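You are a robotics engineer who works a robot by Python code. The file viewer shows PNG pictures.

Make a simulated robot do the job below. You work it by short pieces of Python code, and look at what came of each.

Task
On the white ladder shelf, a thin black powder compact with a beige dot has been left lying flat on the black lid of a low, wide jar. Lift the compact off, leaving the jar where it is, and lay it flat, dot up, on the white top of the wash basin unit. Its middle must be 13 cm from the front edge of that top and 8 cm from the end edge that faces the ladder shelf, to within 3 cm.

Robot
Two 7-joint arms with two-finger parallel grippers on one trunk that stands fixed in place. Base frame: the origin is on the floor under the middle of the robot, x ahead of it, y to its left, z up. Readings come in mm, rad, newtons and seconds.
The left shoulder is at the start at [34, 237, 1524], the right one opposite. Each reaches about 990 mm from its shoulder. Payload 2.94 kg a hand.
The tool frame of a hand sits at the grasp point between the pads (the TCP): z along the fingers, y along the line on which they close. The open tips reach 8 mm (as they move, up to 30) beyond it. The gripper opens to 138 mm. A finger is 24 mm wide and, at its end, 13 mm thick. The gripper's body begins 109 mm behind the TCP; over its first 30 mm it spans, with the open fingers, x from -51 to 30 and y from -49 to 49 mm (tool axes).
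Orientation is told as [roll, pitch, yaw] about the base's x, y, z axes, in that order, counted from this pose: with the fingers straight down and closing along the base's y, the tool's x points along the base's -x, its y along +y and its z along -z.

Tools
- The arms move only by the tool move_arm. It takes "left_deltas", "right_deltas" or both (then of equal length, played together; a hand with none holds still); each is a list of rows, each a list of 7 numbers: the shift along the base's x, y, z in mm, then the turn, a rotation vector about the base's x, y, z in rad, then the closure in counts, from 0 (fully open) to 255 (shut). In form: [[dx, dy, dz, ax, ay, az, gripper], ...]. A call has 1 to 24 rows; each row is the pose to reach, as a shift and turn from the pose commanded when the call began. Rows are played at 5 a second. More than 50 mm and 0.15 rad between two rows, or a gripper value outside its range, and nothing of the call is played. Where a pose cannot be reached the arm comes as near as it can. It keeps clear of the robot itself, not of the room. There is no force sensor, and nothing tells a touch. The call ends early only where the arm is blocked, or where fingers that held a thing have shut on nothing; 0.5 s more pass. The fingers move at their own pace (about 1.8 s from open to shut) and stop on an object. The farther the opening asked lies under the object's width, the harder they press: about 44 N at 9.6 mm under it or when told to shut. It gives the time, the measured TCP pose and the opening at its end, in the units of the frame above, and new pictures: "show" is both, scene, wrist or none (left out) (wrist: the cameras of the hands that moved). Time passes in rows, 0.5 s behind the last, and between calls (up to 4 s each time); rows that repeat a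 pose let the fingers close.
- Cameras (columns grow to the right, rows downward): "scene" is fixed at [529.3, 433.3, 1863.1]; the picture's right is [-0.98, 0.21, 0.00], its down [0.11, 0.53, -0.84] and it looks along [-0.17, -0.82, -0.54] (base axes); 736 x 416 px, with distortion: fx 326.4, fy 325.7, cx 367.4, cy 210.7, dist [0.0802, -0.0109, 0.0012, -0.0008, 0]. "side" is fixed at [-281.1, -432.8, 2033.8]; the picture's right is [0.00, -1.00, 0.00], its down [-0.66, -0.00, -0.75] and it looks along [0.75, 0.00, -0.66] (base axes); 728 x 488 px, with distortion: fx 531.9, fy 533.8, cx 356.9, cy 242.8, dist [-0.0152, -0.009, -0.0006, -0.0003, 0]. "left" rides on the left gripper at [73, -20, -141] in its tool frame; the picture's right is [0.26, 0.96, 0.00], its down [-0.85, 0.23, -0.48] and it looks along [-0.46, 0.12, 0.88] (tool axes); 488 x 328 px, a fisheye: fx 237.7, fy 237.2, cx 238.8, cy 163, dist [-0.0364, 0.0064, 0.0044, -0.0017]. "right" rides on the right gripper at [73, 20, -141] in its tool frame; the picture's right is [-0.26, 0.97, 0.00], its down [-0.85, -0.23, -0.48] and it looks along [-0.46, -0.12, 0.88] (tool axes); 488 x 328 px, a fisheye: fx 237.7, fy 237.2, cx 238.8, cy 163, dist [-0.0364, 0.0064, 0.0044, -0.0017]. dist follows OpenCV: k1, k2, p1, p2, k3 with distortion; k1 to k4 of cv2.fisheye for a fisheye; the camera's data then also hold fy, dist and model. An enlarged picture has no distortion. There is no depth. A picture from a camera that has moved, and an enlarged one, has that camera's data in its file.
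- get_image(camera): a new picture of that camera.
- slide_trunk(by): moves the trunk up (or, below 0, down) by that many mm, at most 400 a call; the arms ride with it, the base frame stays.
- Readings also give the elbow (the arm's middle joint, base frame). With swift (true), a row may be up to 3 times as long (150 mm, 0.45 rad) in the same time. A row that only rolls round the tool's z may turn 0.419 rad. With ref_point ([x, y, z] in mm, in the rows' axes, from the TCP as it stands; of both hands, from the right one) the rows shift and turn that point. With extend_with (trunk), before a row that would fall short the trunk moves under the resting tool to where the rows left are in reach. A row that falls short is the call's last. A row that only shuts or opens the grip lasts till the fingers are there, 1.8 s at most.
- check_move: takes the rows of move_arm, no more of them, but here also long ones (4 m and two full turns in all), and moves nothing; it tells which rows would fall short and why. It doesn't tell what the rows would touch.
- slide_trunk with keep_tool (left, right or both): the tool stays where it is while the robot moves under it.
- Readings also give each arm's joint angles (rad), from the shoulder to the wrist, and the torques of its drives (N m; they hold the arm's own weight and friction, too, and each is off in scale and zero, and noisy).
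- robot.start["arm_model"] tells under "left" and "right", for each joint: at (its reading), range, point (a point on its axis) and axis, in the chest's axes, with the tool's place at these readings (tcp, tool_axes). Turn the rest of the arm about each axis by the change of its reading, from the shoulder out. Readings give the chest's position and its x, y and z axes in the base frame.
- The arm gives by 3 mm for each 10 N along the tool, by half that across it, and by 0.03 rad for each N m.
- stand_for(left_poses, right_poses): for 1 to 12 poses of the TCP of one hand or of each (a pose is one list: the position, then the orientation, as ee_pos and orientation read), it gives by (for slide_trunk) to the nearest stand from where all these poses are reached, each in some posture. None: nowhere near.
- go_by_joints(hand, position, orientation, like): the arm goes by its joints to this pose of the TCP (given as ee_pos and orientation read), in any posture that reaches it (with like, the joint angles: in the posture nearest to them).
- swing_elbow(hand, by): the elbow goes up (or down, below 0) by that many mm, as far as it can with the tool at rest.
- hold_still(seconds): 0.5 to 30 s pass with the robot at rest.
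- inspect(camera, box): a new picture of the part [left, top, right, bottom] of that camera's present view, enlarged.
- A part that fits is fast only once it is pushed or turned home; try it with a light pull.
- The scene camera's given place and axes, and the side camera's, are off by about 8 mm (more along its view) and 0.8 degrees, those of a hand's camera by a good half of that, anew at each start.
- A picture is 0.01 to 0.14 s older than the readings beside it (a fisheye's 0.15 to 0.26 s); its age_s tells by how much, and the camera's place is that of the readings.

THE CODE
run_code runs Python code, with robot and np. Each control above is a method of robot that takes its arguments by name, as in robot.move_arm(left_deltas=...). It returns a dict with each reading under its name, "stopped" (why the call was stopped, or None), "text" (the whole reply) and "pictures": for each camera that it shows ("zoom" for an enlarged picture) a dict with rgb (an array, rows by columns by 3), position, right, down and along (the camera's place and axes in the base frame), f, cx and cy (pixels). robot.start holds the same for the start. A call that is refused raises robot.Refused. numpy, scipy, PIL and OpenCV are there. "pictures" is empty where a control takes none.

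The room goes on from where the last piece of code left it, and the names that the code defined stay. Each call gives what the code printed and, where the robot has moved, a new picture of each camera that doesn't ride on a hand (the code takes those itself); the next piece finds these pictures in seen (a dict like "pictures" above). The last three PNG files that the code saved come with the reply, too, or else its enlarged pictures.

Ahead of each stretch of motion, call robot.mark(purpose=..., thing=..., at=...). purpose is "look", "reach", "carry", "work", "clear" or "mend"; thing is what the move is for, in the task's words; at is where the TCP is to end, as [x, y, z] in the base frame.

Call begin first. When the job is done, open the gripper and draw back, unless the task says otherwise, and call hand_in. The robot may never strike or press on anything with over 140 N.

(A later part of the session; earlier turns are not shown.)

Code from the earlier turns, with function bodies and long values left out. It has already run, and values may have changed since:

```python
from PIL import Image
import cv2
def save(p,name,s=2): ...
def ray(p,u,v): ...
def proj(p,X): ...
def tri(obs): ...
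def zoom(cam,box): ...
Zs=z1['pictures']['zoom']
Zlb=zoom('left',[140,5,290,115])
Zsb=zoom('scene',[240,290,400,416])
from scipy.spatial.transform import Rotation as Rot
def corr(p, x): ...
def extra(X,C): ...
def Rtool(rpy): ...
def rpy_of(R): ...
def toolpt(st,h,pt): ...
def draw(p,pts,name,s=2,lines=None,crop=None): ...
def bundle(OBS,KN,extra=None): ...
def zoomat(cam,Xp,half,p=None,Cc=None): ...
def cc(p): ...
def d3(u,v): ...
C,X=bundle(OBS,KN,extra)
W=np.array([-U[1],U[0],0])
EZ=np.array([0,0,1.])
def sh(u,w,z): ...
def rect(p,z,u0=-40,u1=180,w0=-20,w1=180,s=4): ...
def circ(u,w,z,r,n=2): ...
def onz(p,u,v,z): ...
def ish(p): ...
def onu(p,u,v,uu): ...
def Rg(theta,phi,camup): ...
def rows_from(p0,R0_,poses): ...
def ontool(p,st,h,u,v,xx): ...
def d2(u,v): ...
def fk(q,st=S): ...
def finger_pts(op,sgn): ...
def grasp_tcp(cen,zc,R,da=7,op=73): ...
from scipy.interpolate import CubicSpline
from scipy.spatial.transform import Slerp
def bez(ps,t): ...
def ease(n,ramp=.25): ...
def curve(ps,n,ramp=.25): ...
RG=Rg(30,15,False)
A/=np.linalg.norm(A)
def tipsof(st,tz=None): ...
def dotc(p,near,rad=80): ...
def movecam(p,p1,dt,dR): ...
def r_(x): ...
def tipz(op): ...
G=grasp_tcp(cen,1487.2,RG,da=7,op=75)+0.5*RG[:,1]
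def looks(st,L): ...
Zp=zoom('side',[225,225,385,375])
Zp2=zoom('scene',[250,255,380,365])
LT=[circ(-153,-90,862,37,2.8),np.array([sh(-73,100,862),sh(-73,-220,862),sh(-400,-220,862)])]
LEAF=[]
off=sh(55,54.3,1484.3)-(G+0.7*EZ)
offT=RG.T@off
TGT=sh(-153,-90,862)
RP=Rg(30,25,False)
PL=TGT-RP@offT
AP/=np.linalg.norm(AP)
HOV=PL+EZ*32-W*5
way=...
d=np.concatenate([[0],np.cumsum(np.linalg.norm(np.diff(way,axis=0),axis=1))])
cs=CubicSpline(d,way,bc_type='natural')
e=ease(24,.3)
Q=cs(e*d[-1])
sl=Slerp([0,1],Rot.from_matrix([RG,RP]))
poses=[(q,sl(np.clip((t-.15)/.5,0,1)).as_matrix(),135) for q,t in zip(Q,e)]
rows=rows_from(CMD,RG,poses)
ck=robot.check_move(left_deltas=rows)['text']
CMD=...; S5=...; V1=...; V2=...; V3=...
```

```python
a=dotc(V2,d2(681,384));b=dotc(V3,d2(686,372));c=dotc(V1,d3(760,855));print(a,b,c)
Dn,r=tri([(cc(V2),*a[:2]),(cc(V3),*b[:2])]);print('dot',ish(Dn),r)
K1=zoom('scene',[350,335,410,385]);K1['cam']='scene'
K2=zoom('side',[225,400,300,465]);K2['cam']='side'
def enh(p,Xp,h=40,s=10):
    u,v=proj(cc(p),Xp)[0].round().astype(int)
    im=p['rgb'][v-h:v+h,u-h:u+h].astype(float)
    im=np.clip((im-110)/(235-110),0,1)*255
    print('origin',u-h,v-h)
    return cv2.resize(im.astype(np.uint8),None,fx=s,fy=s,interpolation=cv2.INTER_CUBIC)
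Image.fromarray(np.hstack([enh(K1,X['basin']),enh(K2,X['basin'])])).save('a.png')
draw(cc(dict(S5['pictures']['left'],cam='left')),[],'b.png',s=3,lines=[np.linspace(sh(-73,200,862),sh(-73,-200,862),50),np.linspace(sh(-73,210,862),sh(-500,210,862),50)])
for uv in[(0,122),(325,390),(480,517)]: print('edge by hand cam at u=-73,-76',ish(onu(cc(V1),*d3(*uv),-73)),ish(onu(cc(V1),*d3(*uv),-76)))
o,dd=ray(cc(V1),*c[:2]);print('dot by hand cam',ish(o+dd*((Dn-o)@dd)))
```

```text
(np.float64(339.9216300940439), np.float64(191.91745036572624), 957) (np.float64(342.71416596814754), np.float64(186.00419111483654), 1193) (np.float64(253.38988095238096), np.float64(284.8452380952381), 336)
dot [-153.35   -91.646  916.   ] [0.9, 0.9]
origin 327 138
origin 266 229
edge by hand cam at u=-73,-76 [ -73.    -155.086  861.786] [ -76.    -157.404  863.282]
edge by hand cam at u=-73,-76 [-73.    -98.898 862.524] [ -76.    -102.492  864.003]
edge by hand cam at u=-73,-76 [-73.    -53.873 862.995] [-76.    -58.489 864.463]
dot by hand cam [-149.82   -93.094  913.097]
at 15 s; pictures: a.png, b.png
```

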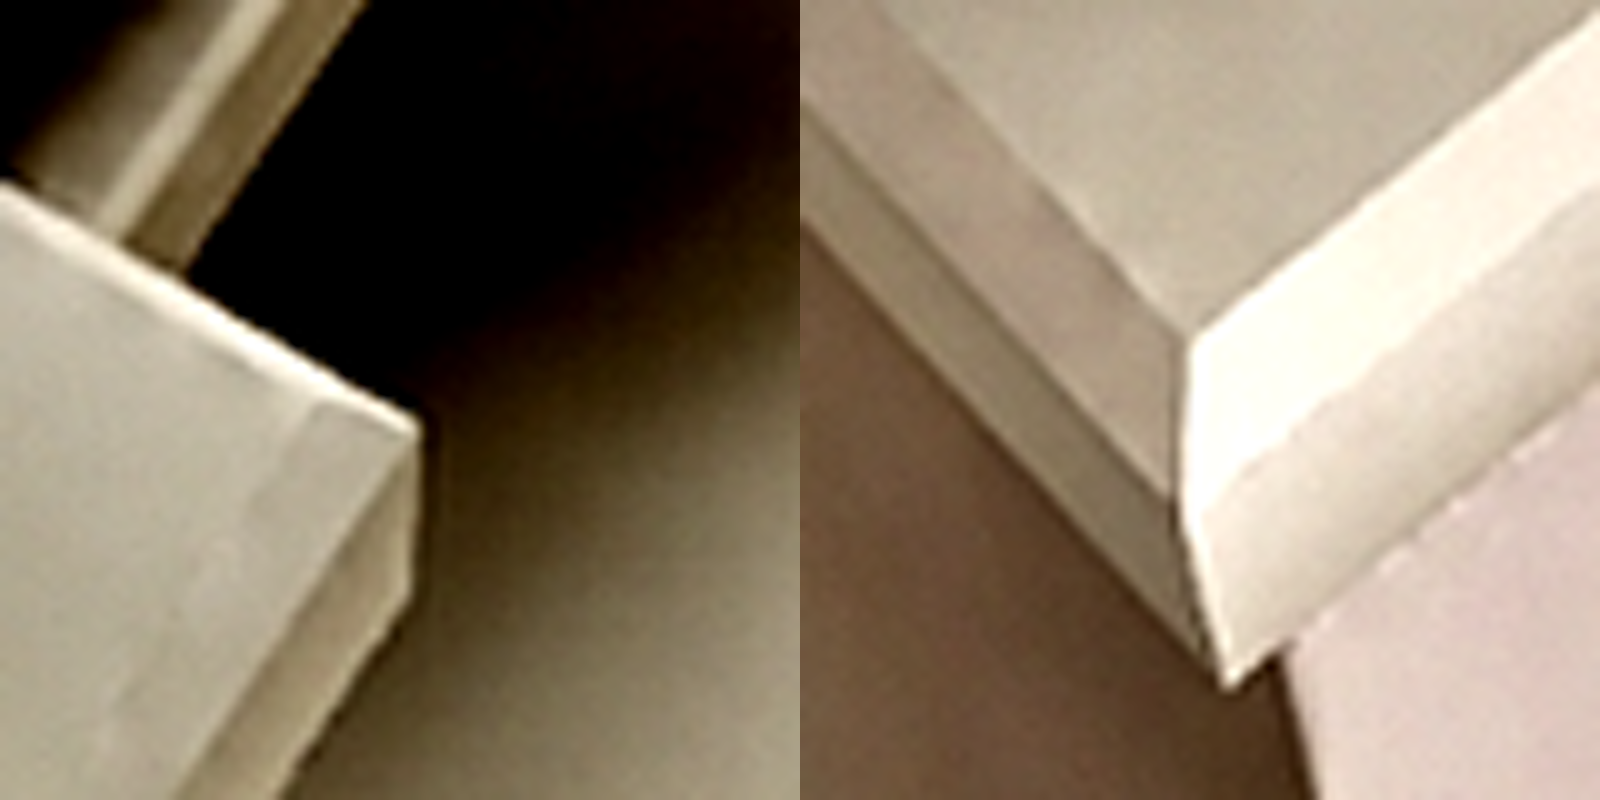

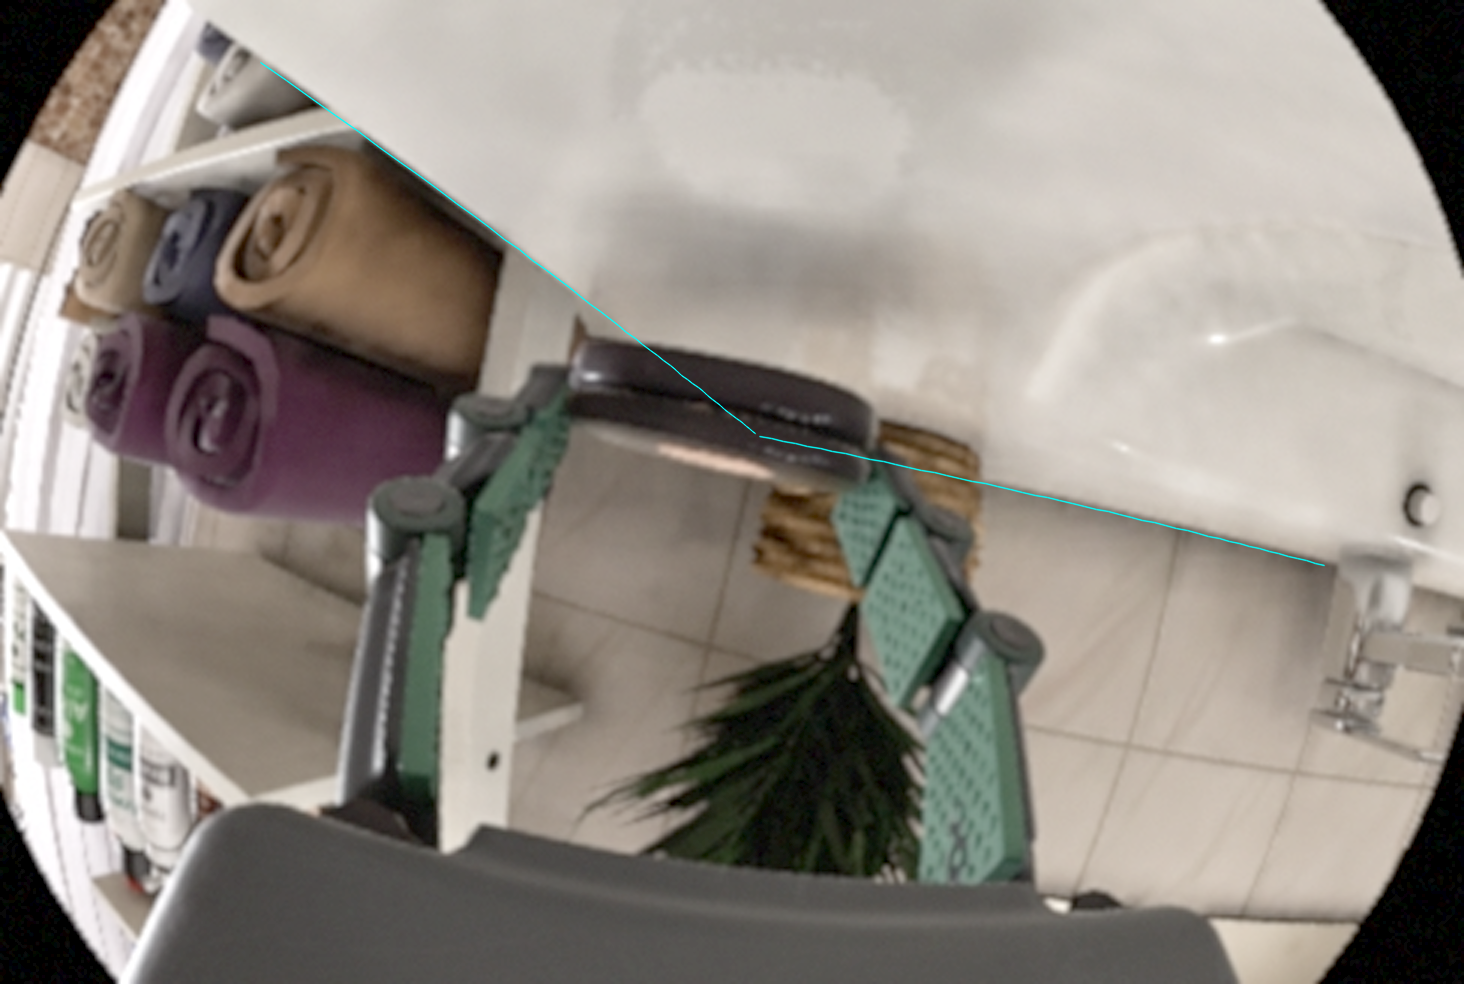

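```python
f10=lambda o,a:(o[0]+(a[0]+.5)/10-.5,o[1]+(a[1]+.5)/10-.5)
BC={}
for n,a,b in[('inner',(320,405),(390,340)),('outer',(417,432),(382,510)),('bottom',(412,592),(425,690))]:
    Xp,r=tri([(cc(K1),*f10((327,138),a)),(cc(K2),*f10((266,229),b))]);BC[n]=ish(Xp);print(n,BC[n],r)
print(ish(Dn)-BC['outer'],'gap',ish(Dn)[2]-18.4-BC['inner'][2])
```

```text
inner [ -75.932 -218.127  862.5  ] [0.8, 0.8]
outer [ -73.106 -220.957  859.4  ] [0.9, 0.9]
bottom [ -72.894 -221.028  848.7  ] [1.0, 1.0]
[-80.244 129.311  56.6  ] gap 35.10000000000002
at 15 s; pictures: none, as the robot has not moved
```

```python
D=-34.5*EZ+0.7*W
robot.mark(purpose='carry',thing='powder compact',at=[float(v) for v in CMD+D])
S6=robot.move_arm(left_deltas=[[*map(float,D*t),0,0,0,135] for t in (.15,.42,.68,.86,.96,1)]);print(S6['text']);CMD=CMD+D
def looks2(st):
    V1=zoom('left',[130,50,340,230]);V1['cam']='left'
    V2=zoom('scene',[280,300,400,400]);V2['cam']='scene'
    V3=zoom('side',[210,320,350,450]);V3['cam']='side'
    for Y,n in((V1,'a'),(V2,'b'),(V3,'c')): draw(cc(Y),[],n+'.png',s=3 if n=='a' else 2,lines=LT[1:] if n=='a' else LT)
    return V1,V2,V3
V1,V2,V3=looks2(S6)
```

```text
clock: 17.2
left_ee_pos: [479.4, -215.8, 888.1]
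left_orientation: [-0.001, -1.053, -1.22]
left_grip_width: 74.8
left_joint angles: [0.48, 0.119, -1.196, 0.925, -0.977, 0.195, 1.422]
left_joint torques: [11.51, -2.49, 4.47, 6.83, -0.09, 0.38, 0.41]
left_elbow: [207.7, 249.4, 1158.7]
right_ee_pos: [135.1, -543.7, 1738.6]
right_orientation: [-0.002, 0.001, 0.001]
right_grip_width: 138.1
right_joint angles: [2.697, 0.44, 1.227, 1.597, 0.354, 1.852, 1.175]
right_joint torques: [7.49, -5.08, -4.06, -8.86, 1.12, -0.03, -0.02]
right_elbow: [175.8, -217.0, 1872.3]
left joints allow a turn about the tool's z of: [4.538, -3.84]
trunk travel left (down, up): [-657.0, 77.0]
chest position: [9.4, 0.0, 1487.8]
chest axes: [[1.0, 0.0, -0.007], [0.0, 1.0, -0.0005], [0.007, 0.0005, 1.0]]
at 17 s; pictures: scene, side, a.png, b.png, c.png
```

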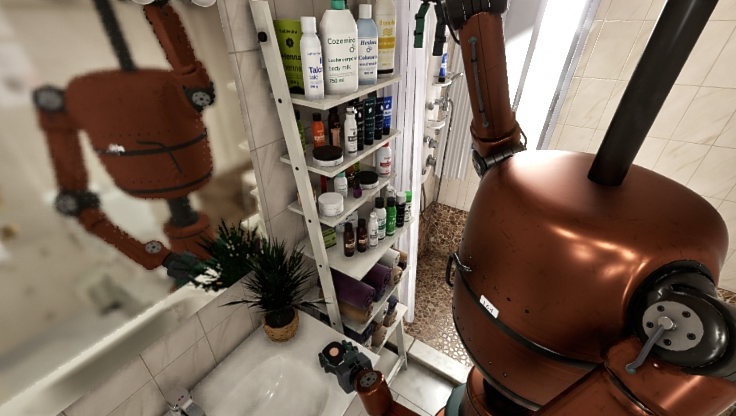

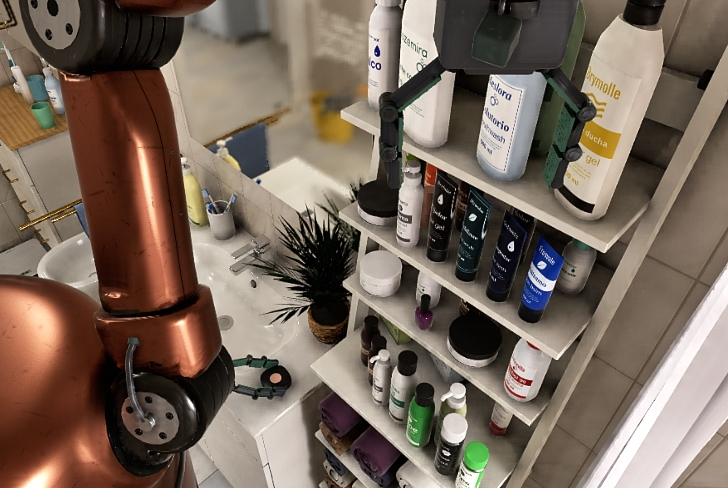

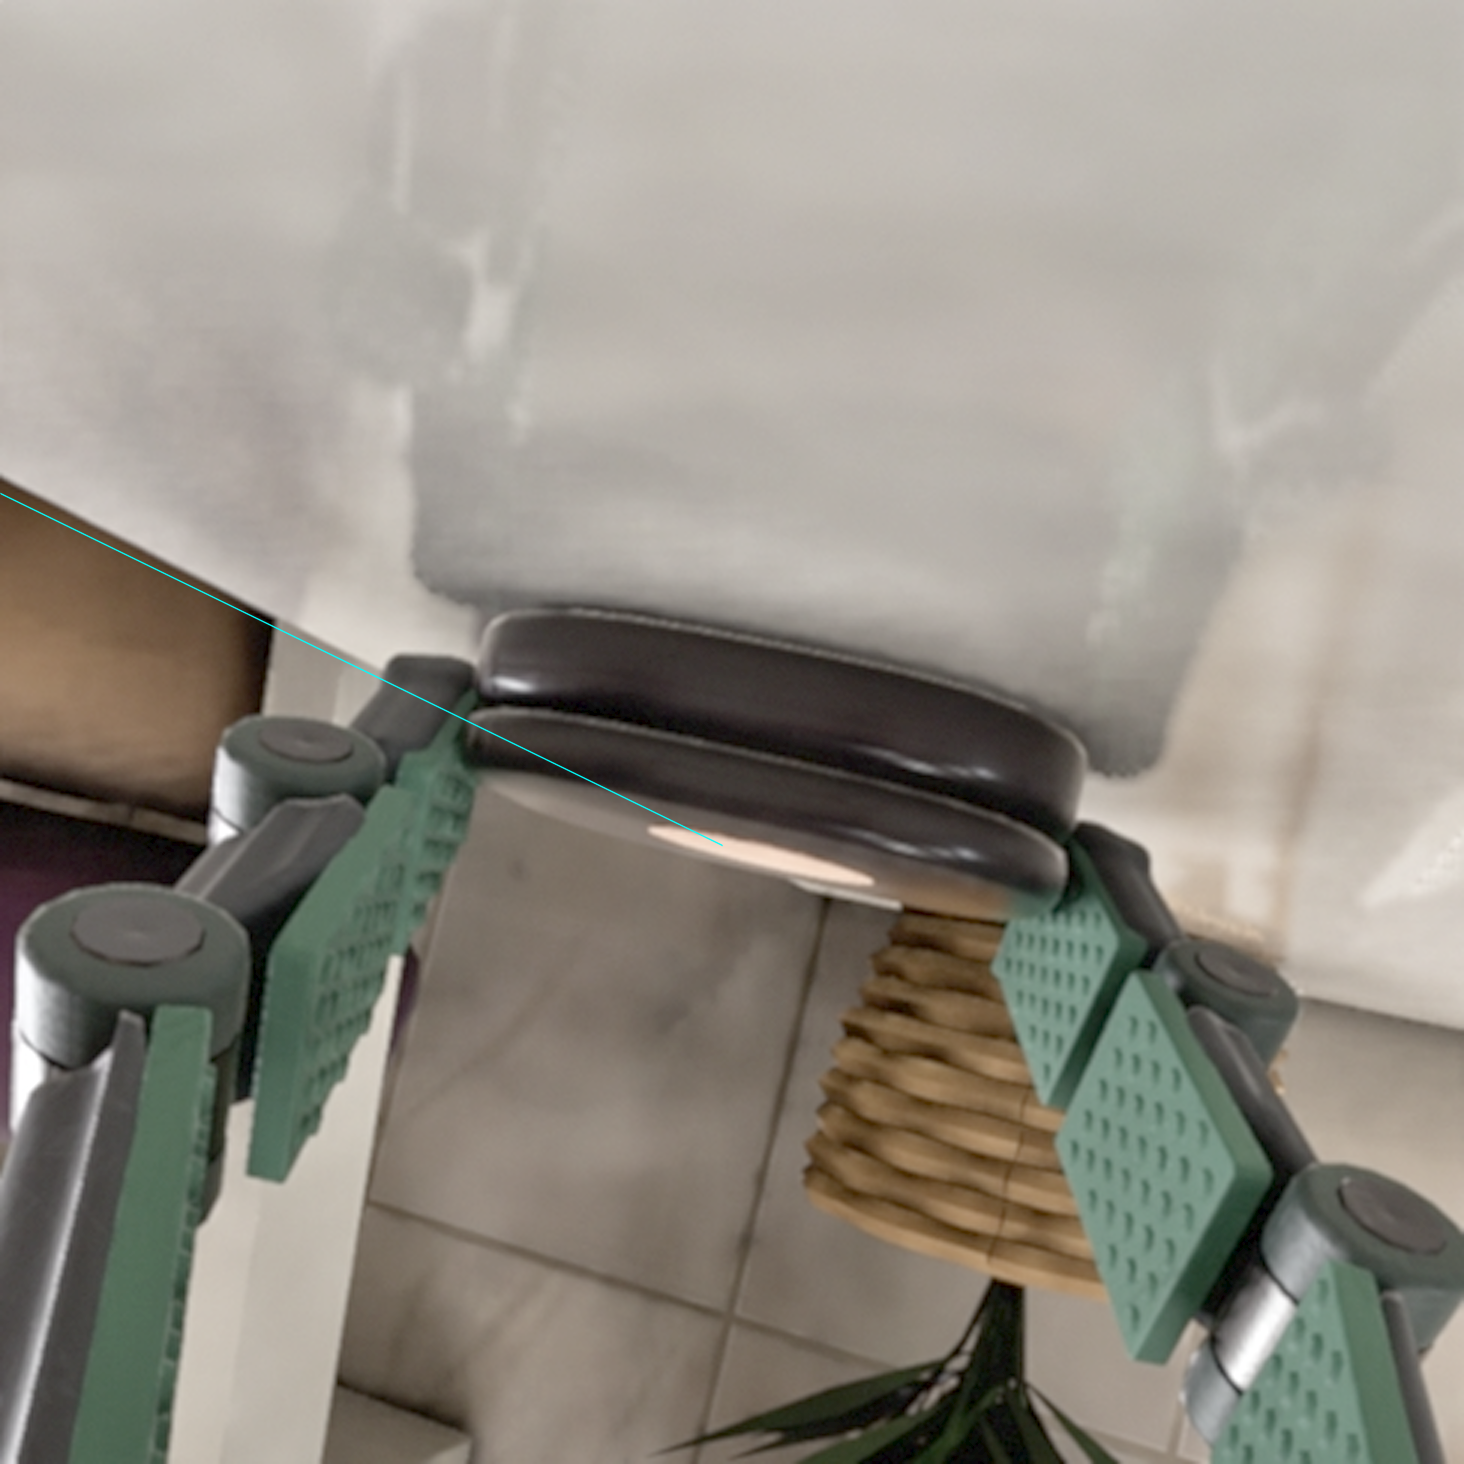

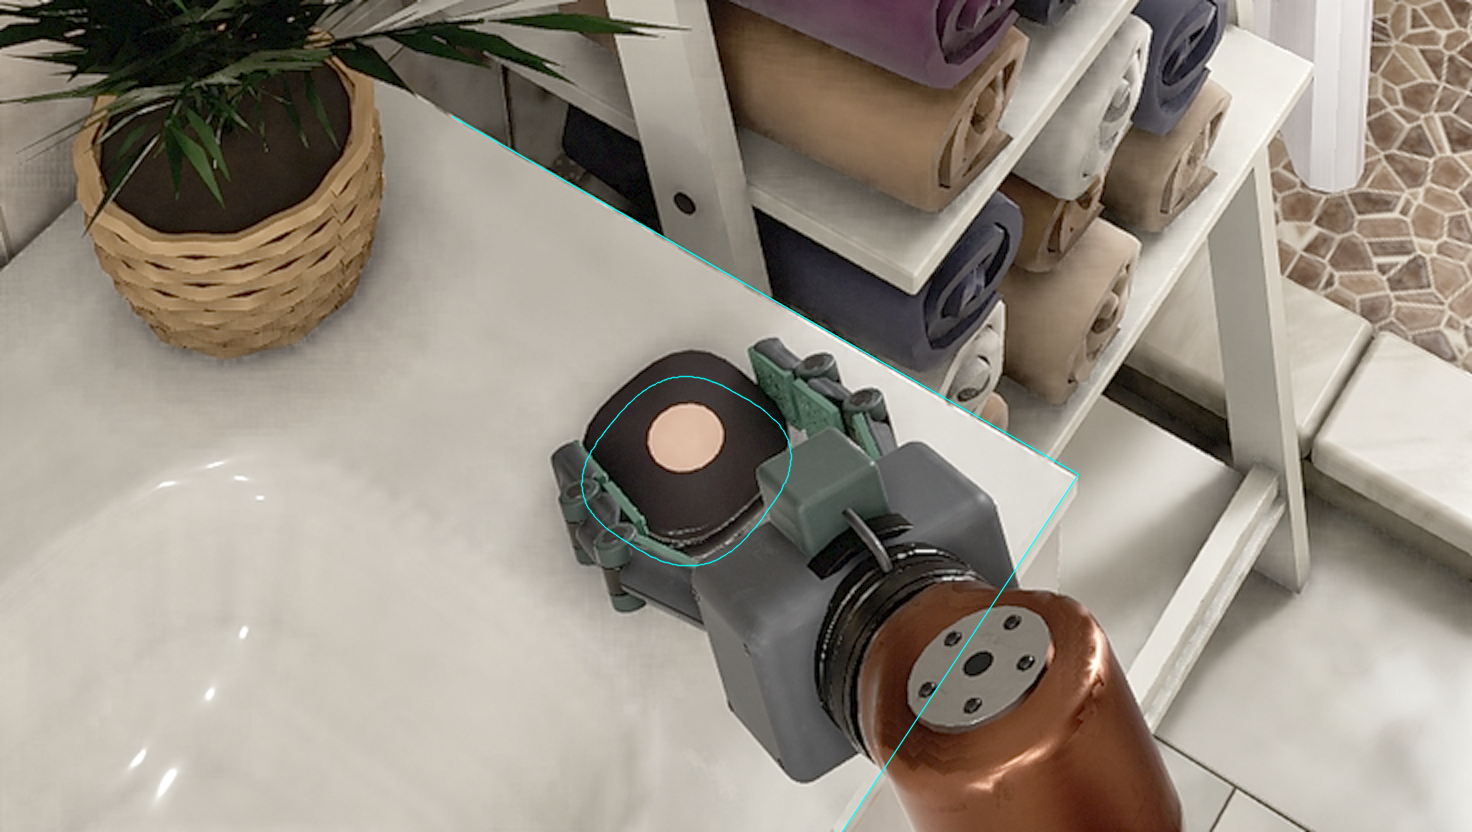

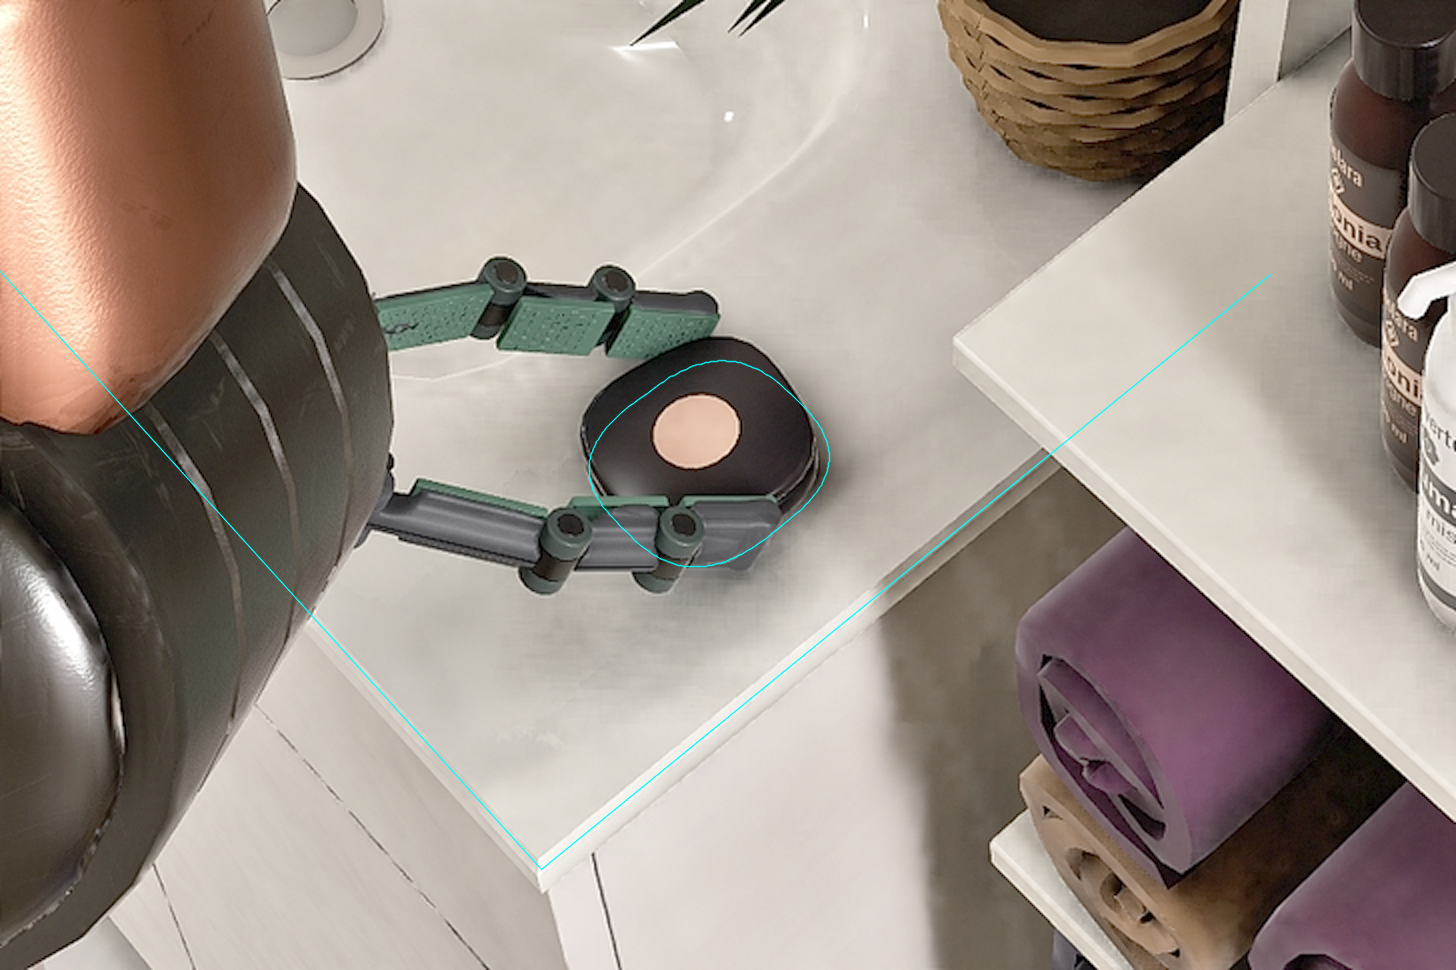

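```python
END=CMD-AP*105+EZ*100
Q,e=curve([CMD,CMD-AP*25+EZ*40,END],8,.35)
rows=[[0,0,0,0,0,0,65]]+[[*map(float,q-CMD),0,0,0,int(round(65*(1-t)))] for q,t in zip(Q,e)]
ck=robot.check_move(left_deltas=rows)['text'];print(ck)
if ck.startswith('every'):
    robot.mark(purpose='clear',thing='powder compact',at=[float(v) for v in END])
    S7=robot.move_arm(left_deltas=rows);print(S7['text'])
    V2=zoom('scene',[280,300,400,400]);V2['cam']='scene'
    V3=zoom('side',[210,320,350,450]);V3['cam']='side'
    a=dotc(V2,d2(686,438));b=dotc(V3,d2(696,431))
    Dn,r=tri([(cc(V2),*a[:2]),(cc(V3),*b[:2])]);print('dot from corner',ish(Dn)-BC['outer'],r,a,b)
    Zf=zoom('scene',[290,115,380,185])
    Image.fromarray(np.vstack([Zs['rgb'],Zf['rgb']])).save('a.png')
    save(V2,'b.png');save(V3,'c.png')
```

```text
every row is in reach
clock: 20.0
left_ee_pos: [443.2, -116.6, 986.6]
left_orientation: [0.003, -1.045, -1.218]
left_grip_width: 136.1
left_joint angles: [0.775, 0.593, -1.644, 1.569, -0.899, -0.159, 1.822]
left_joint torques: [14.23, 2.2, 8.43, 5.37, -0.19, 0.06, 0.3]
left_elbow: [291.3, 403.3, 1263.4]
right_ee_pos: [134.4, -541.7, 1739.4]
right_orientation: [-0.002, 0.001, 0.001]
right_grip_width: 138.1
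right_joint angles: [2.697, 0.44, 1.227, 1.597, 0.356, 1.852, 1.175]
right_joint torques: [7.59, -6.21, -4.04, -8.69, 1.13, -0.06, -0.01]
right_elbow: [175.8, -217.0, 1872.3]
left joints allow a turn about the tool's z of: [5.934, -3.84]
trunk travel left (down, up): [-657.0, 77.0]
chest position: [8.9, 1.6, 1486.9]
chest axes: [[1.0, 0.0, -0.007], [0.0, 1.0, -0.0008], [0.007, 0.0008, 1.0]]
dot from corner [-79.962 128.604  22.9  ] [0.9, 0.9] (np.float64(343.1346982758621), np.float64(218.80711206896552), 928) (np.float64(347.42384682332465), np.float64(216.2828546562228), 1149)
at 20 s; pictures: scene, side, a.png, b.png, c.png
```

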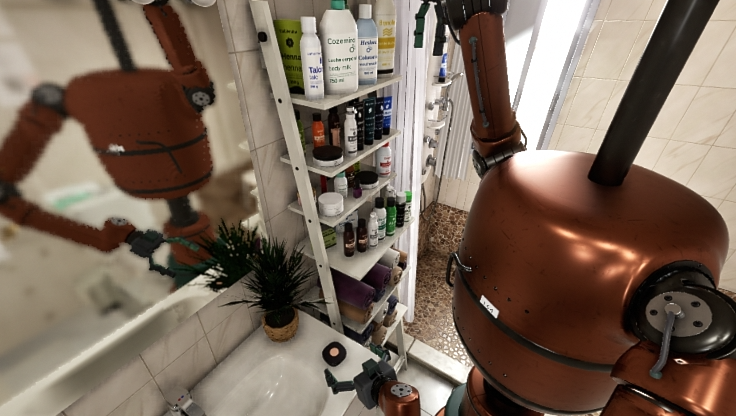

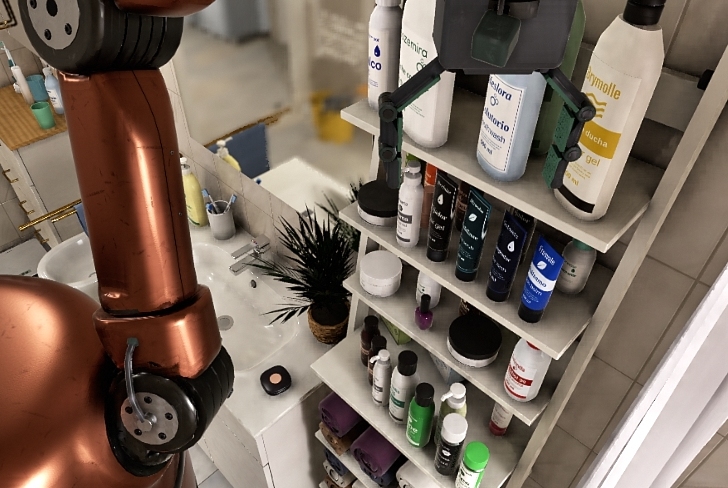

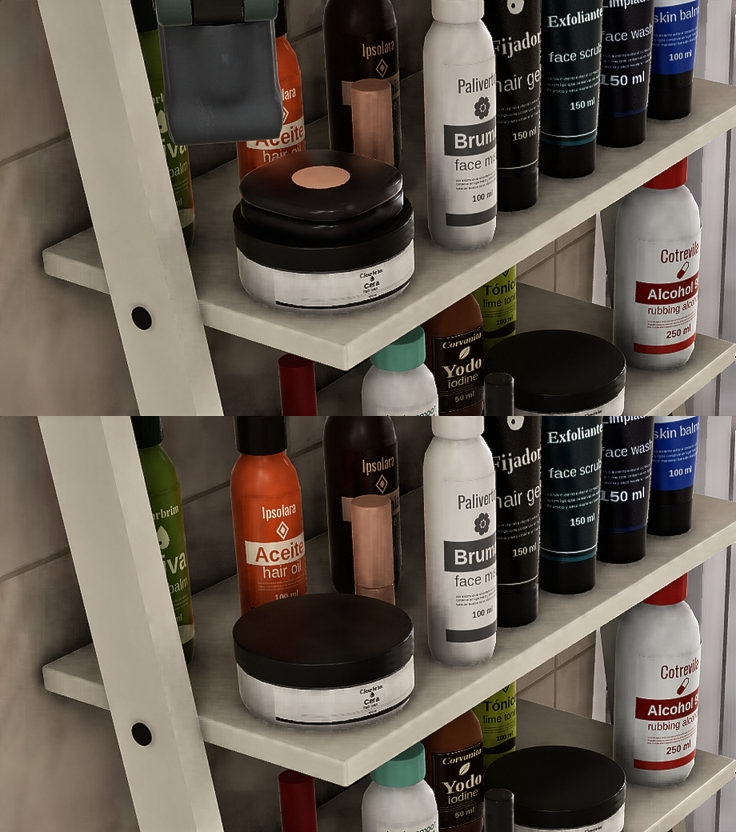

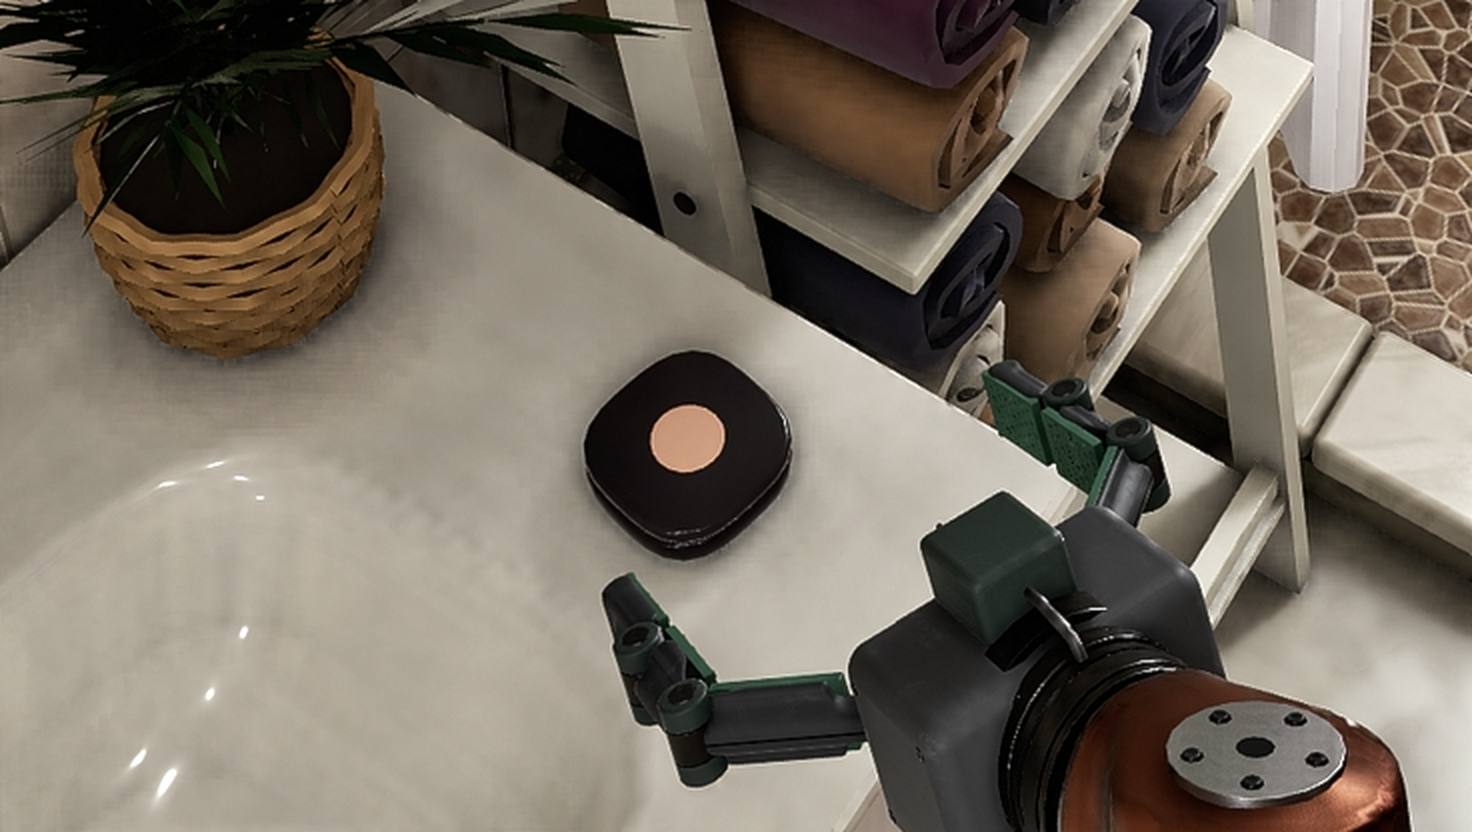

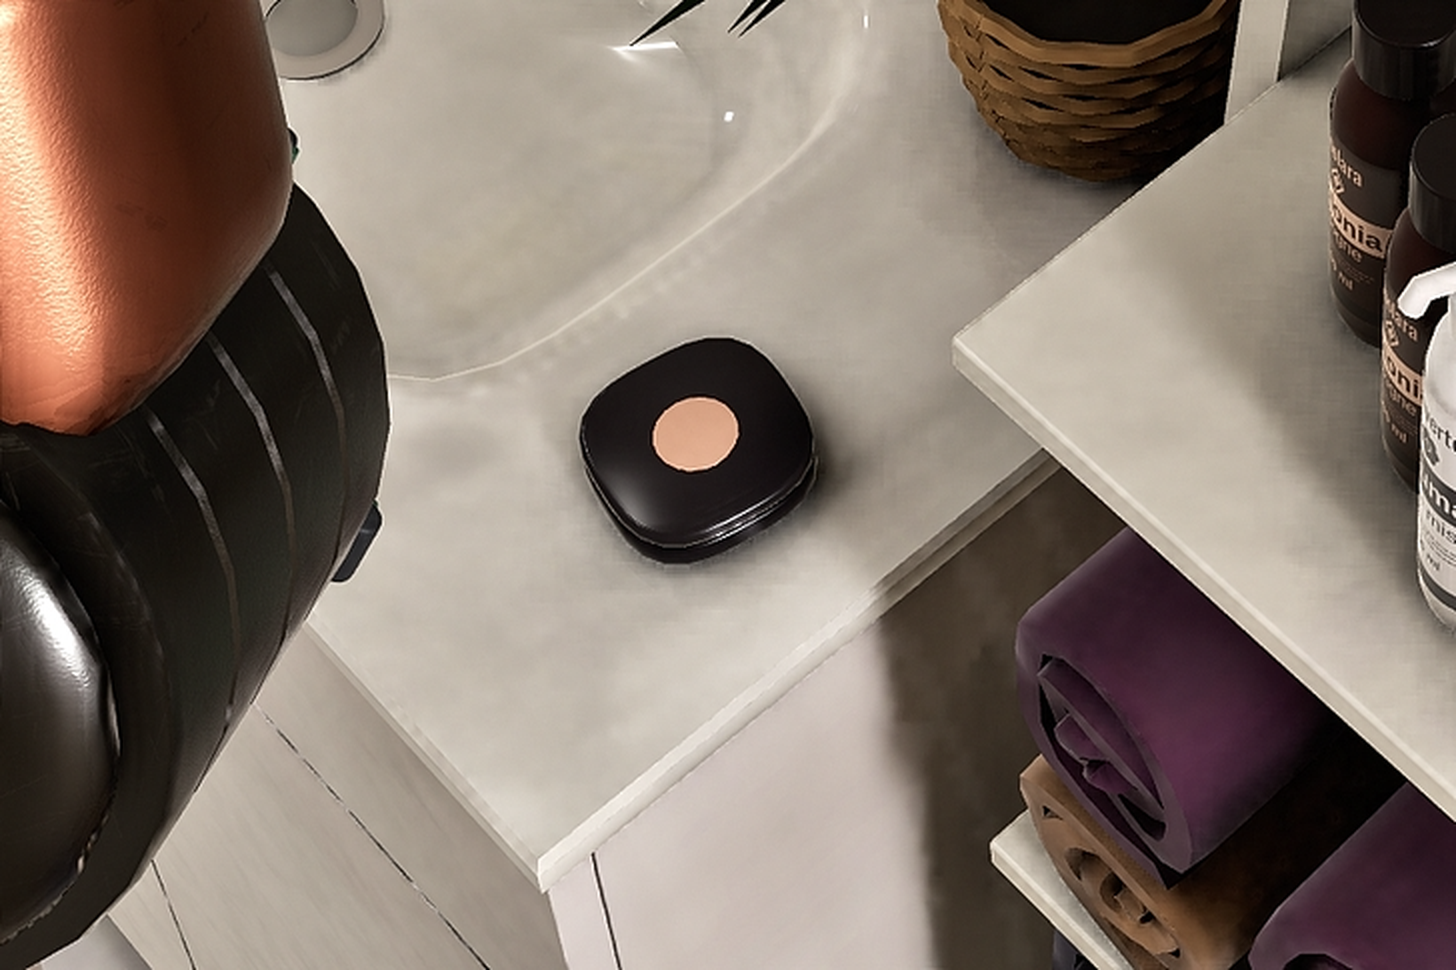

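Request:
hand_in()

```text
Handed in.
```

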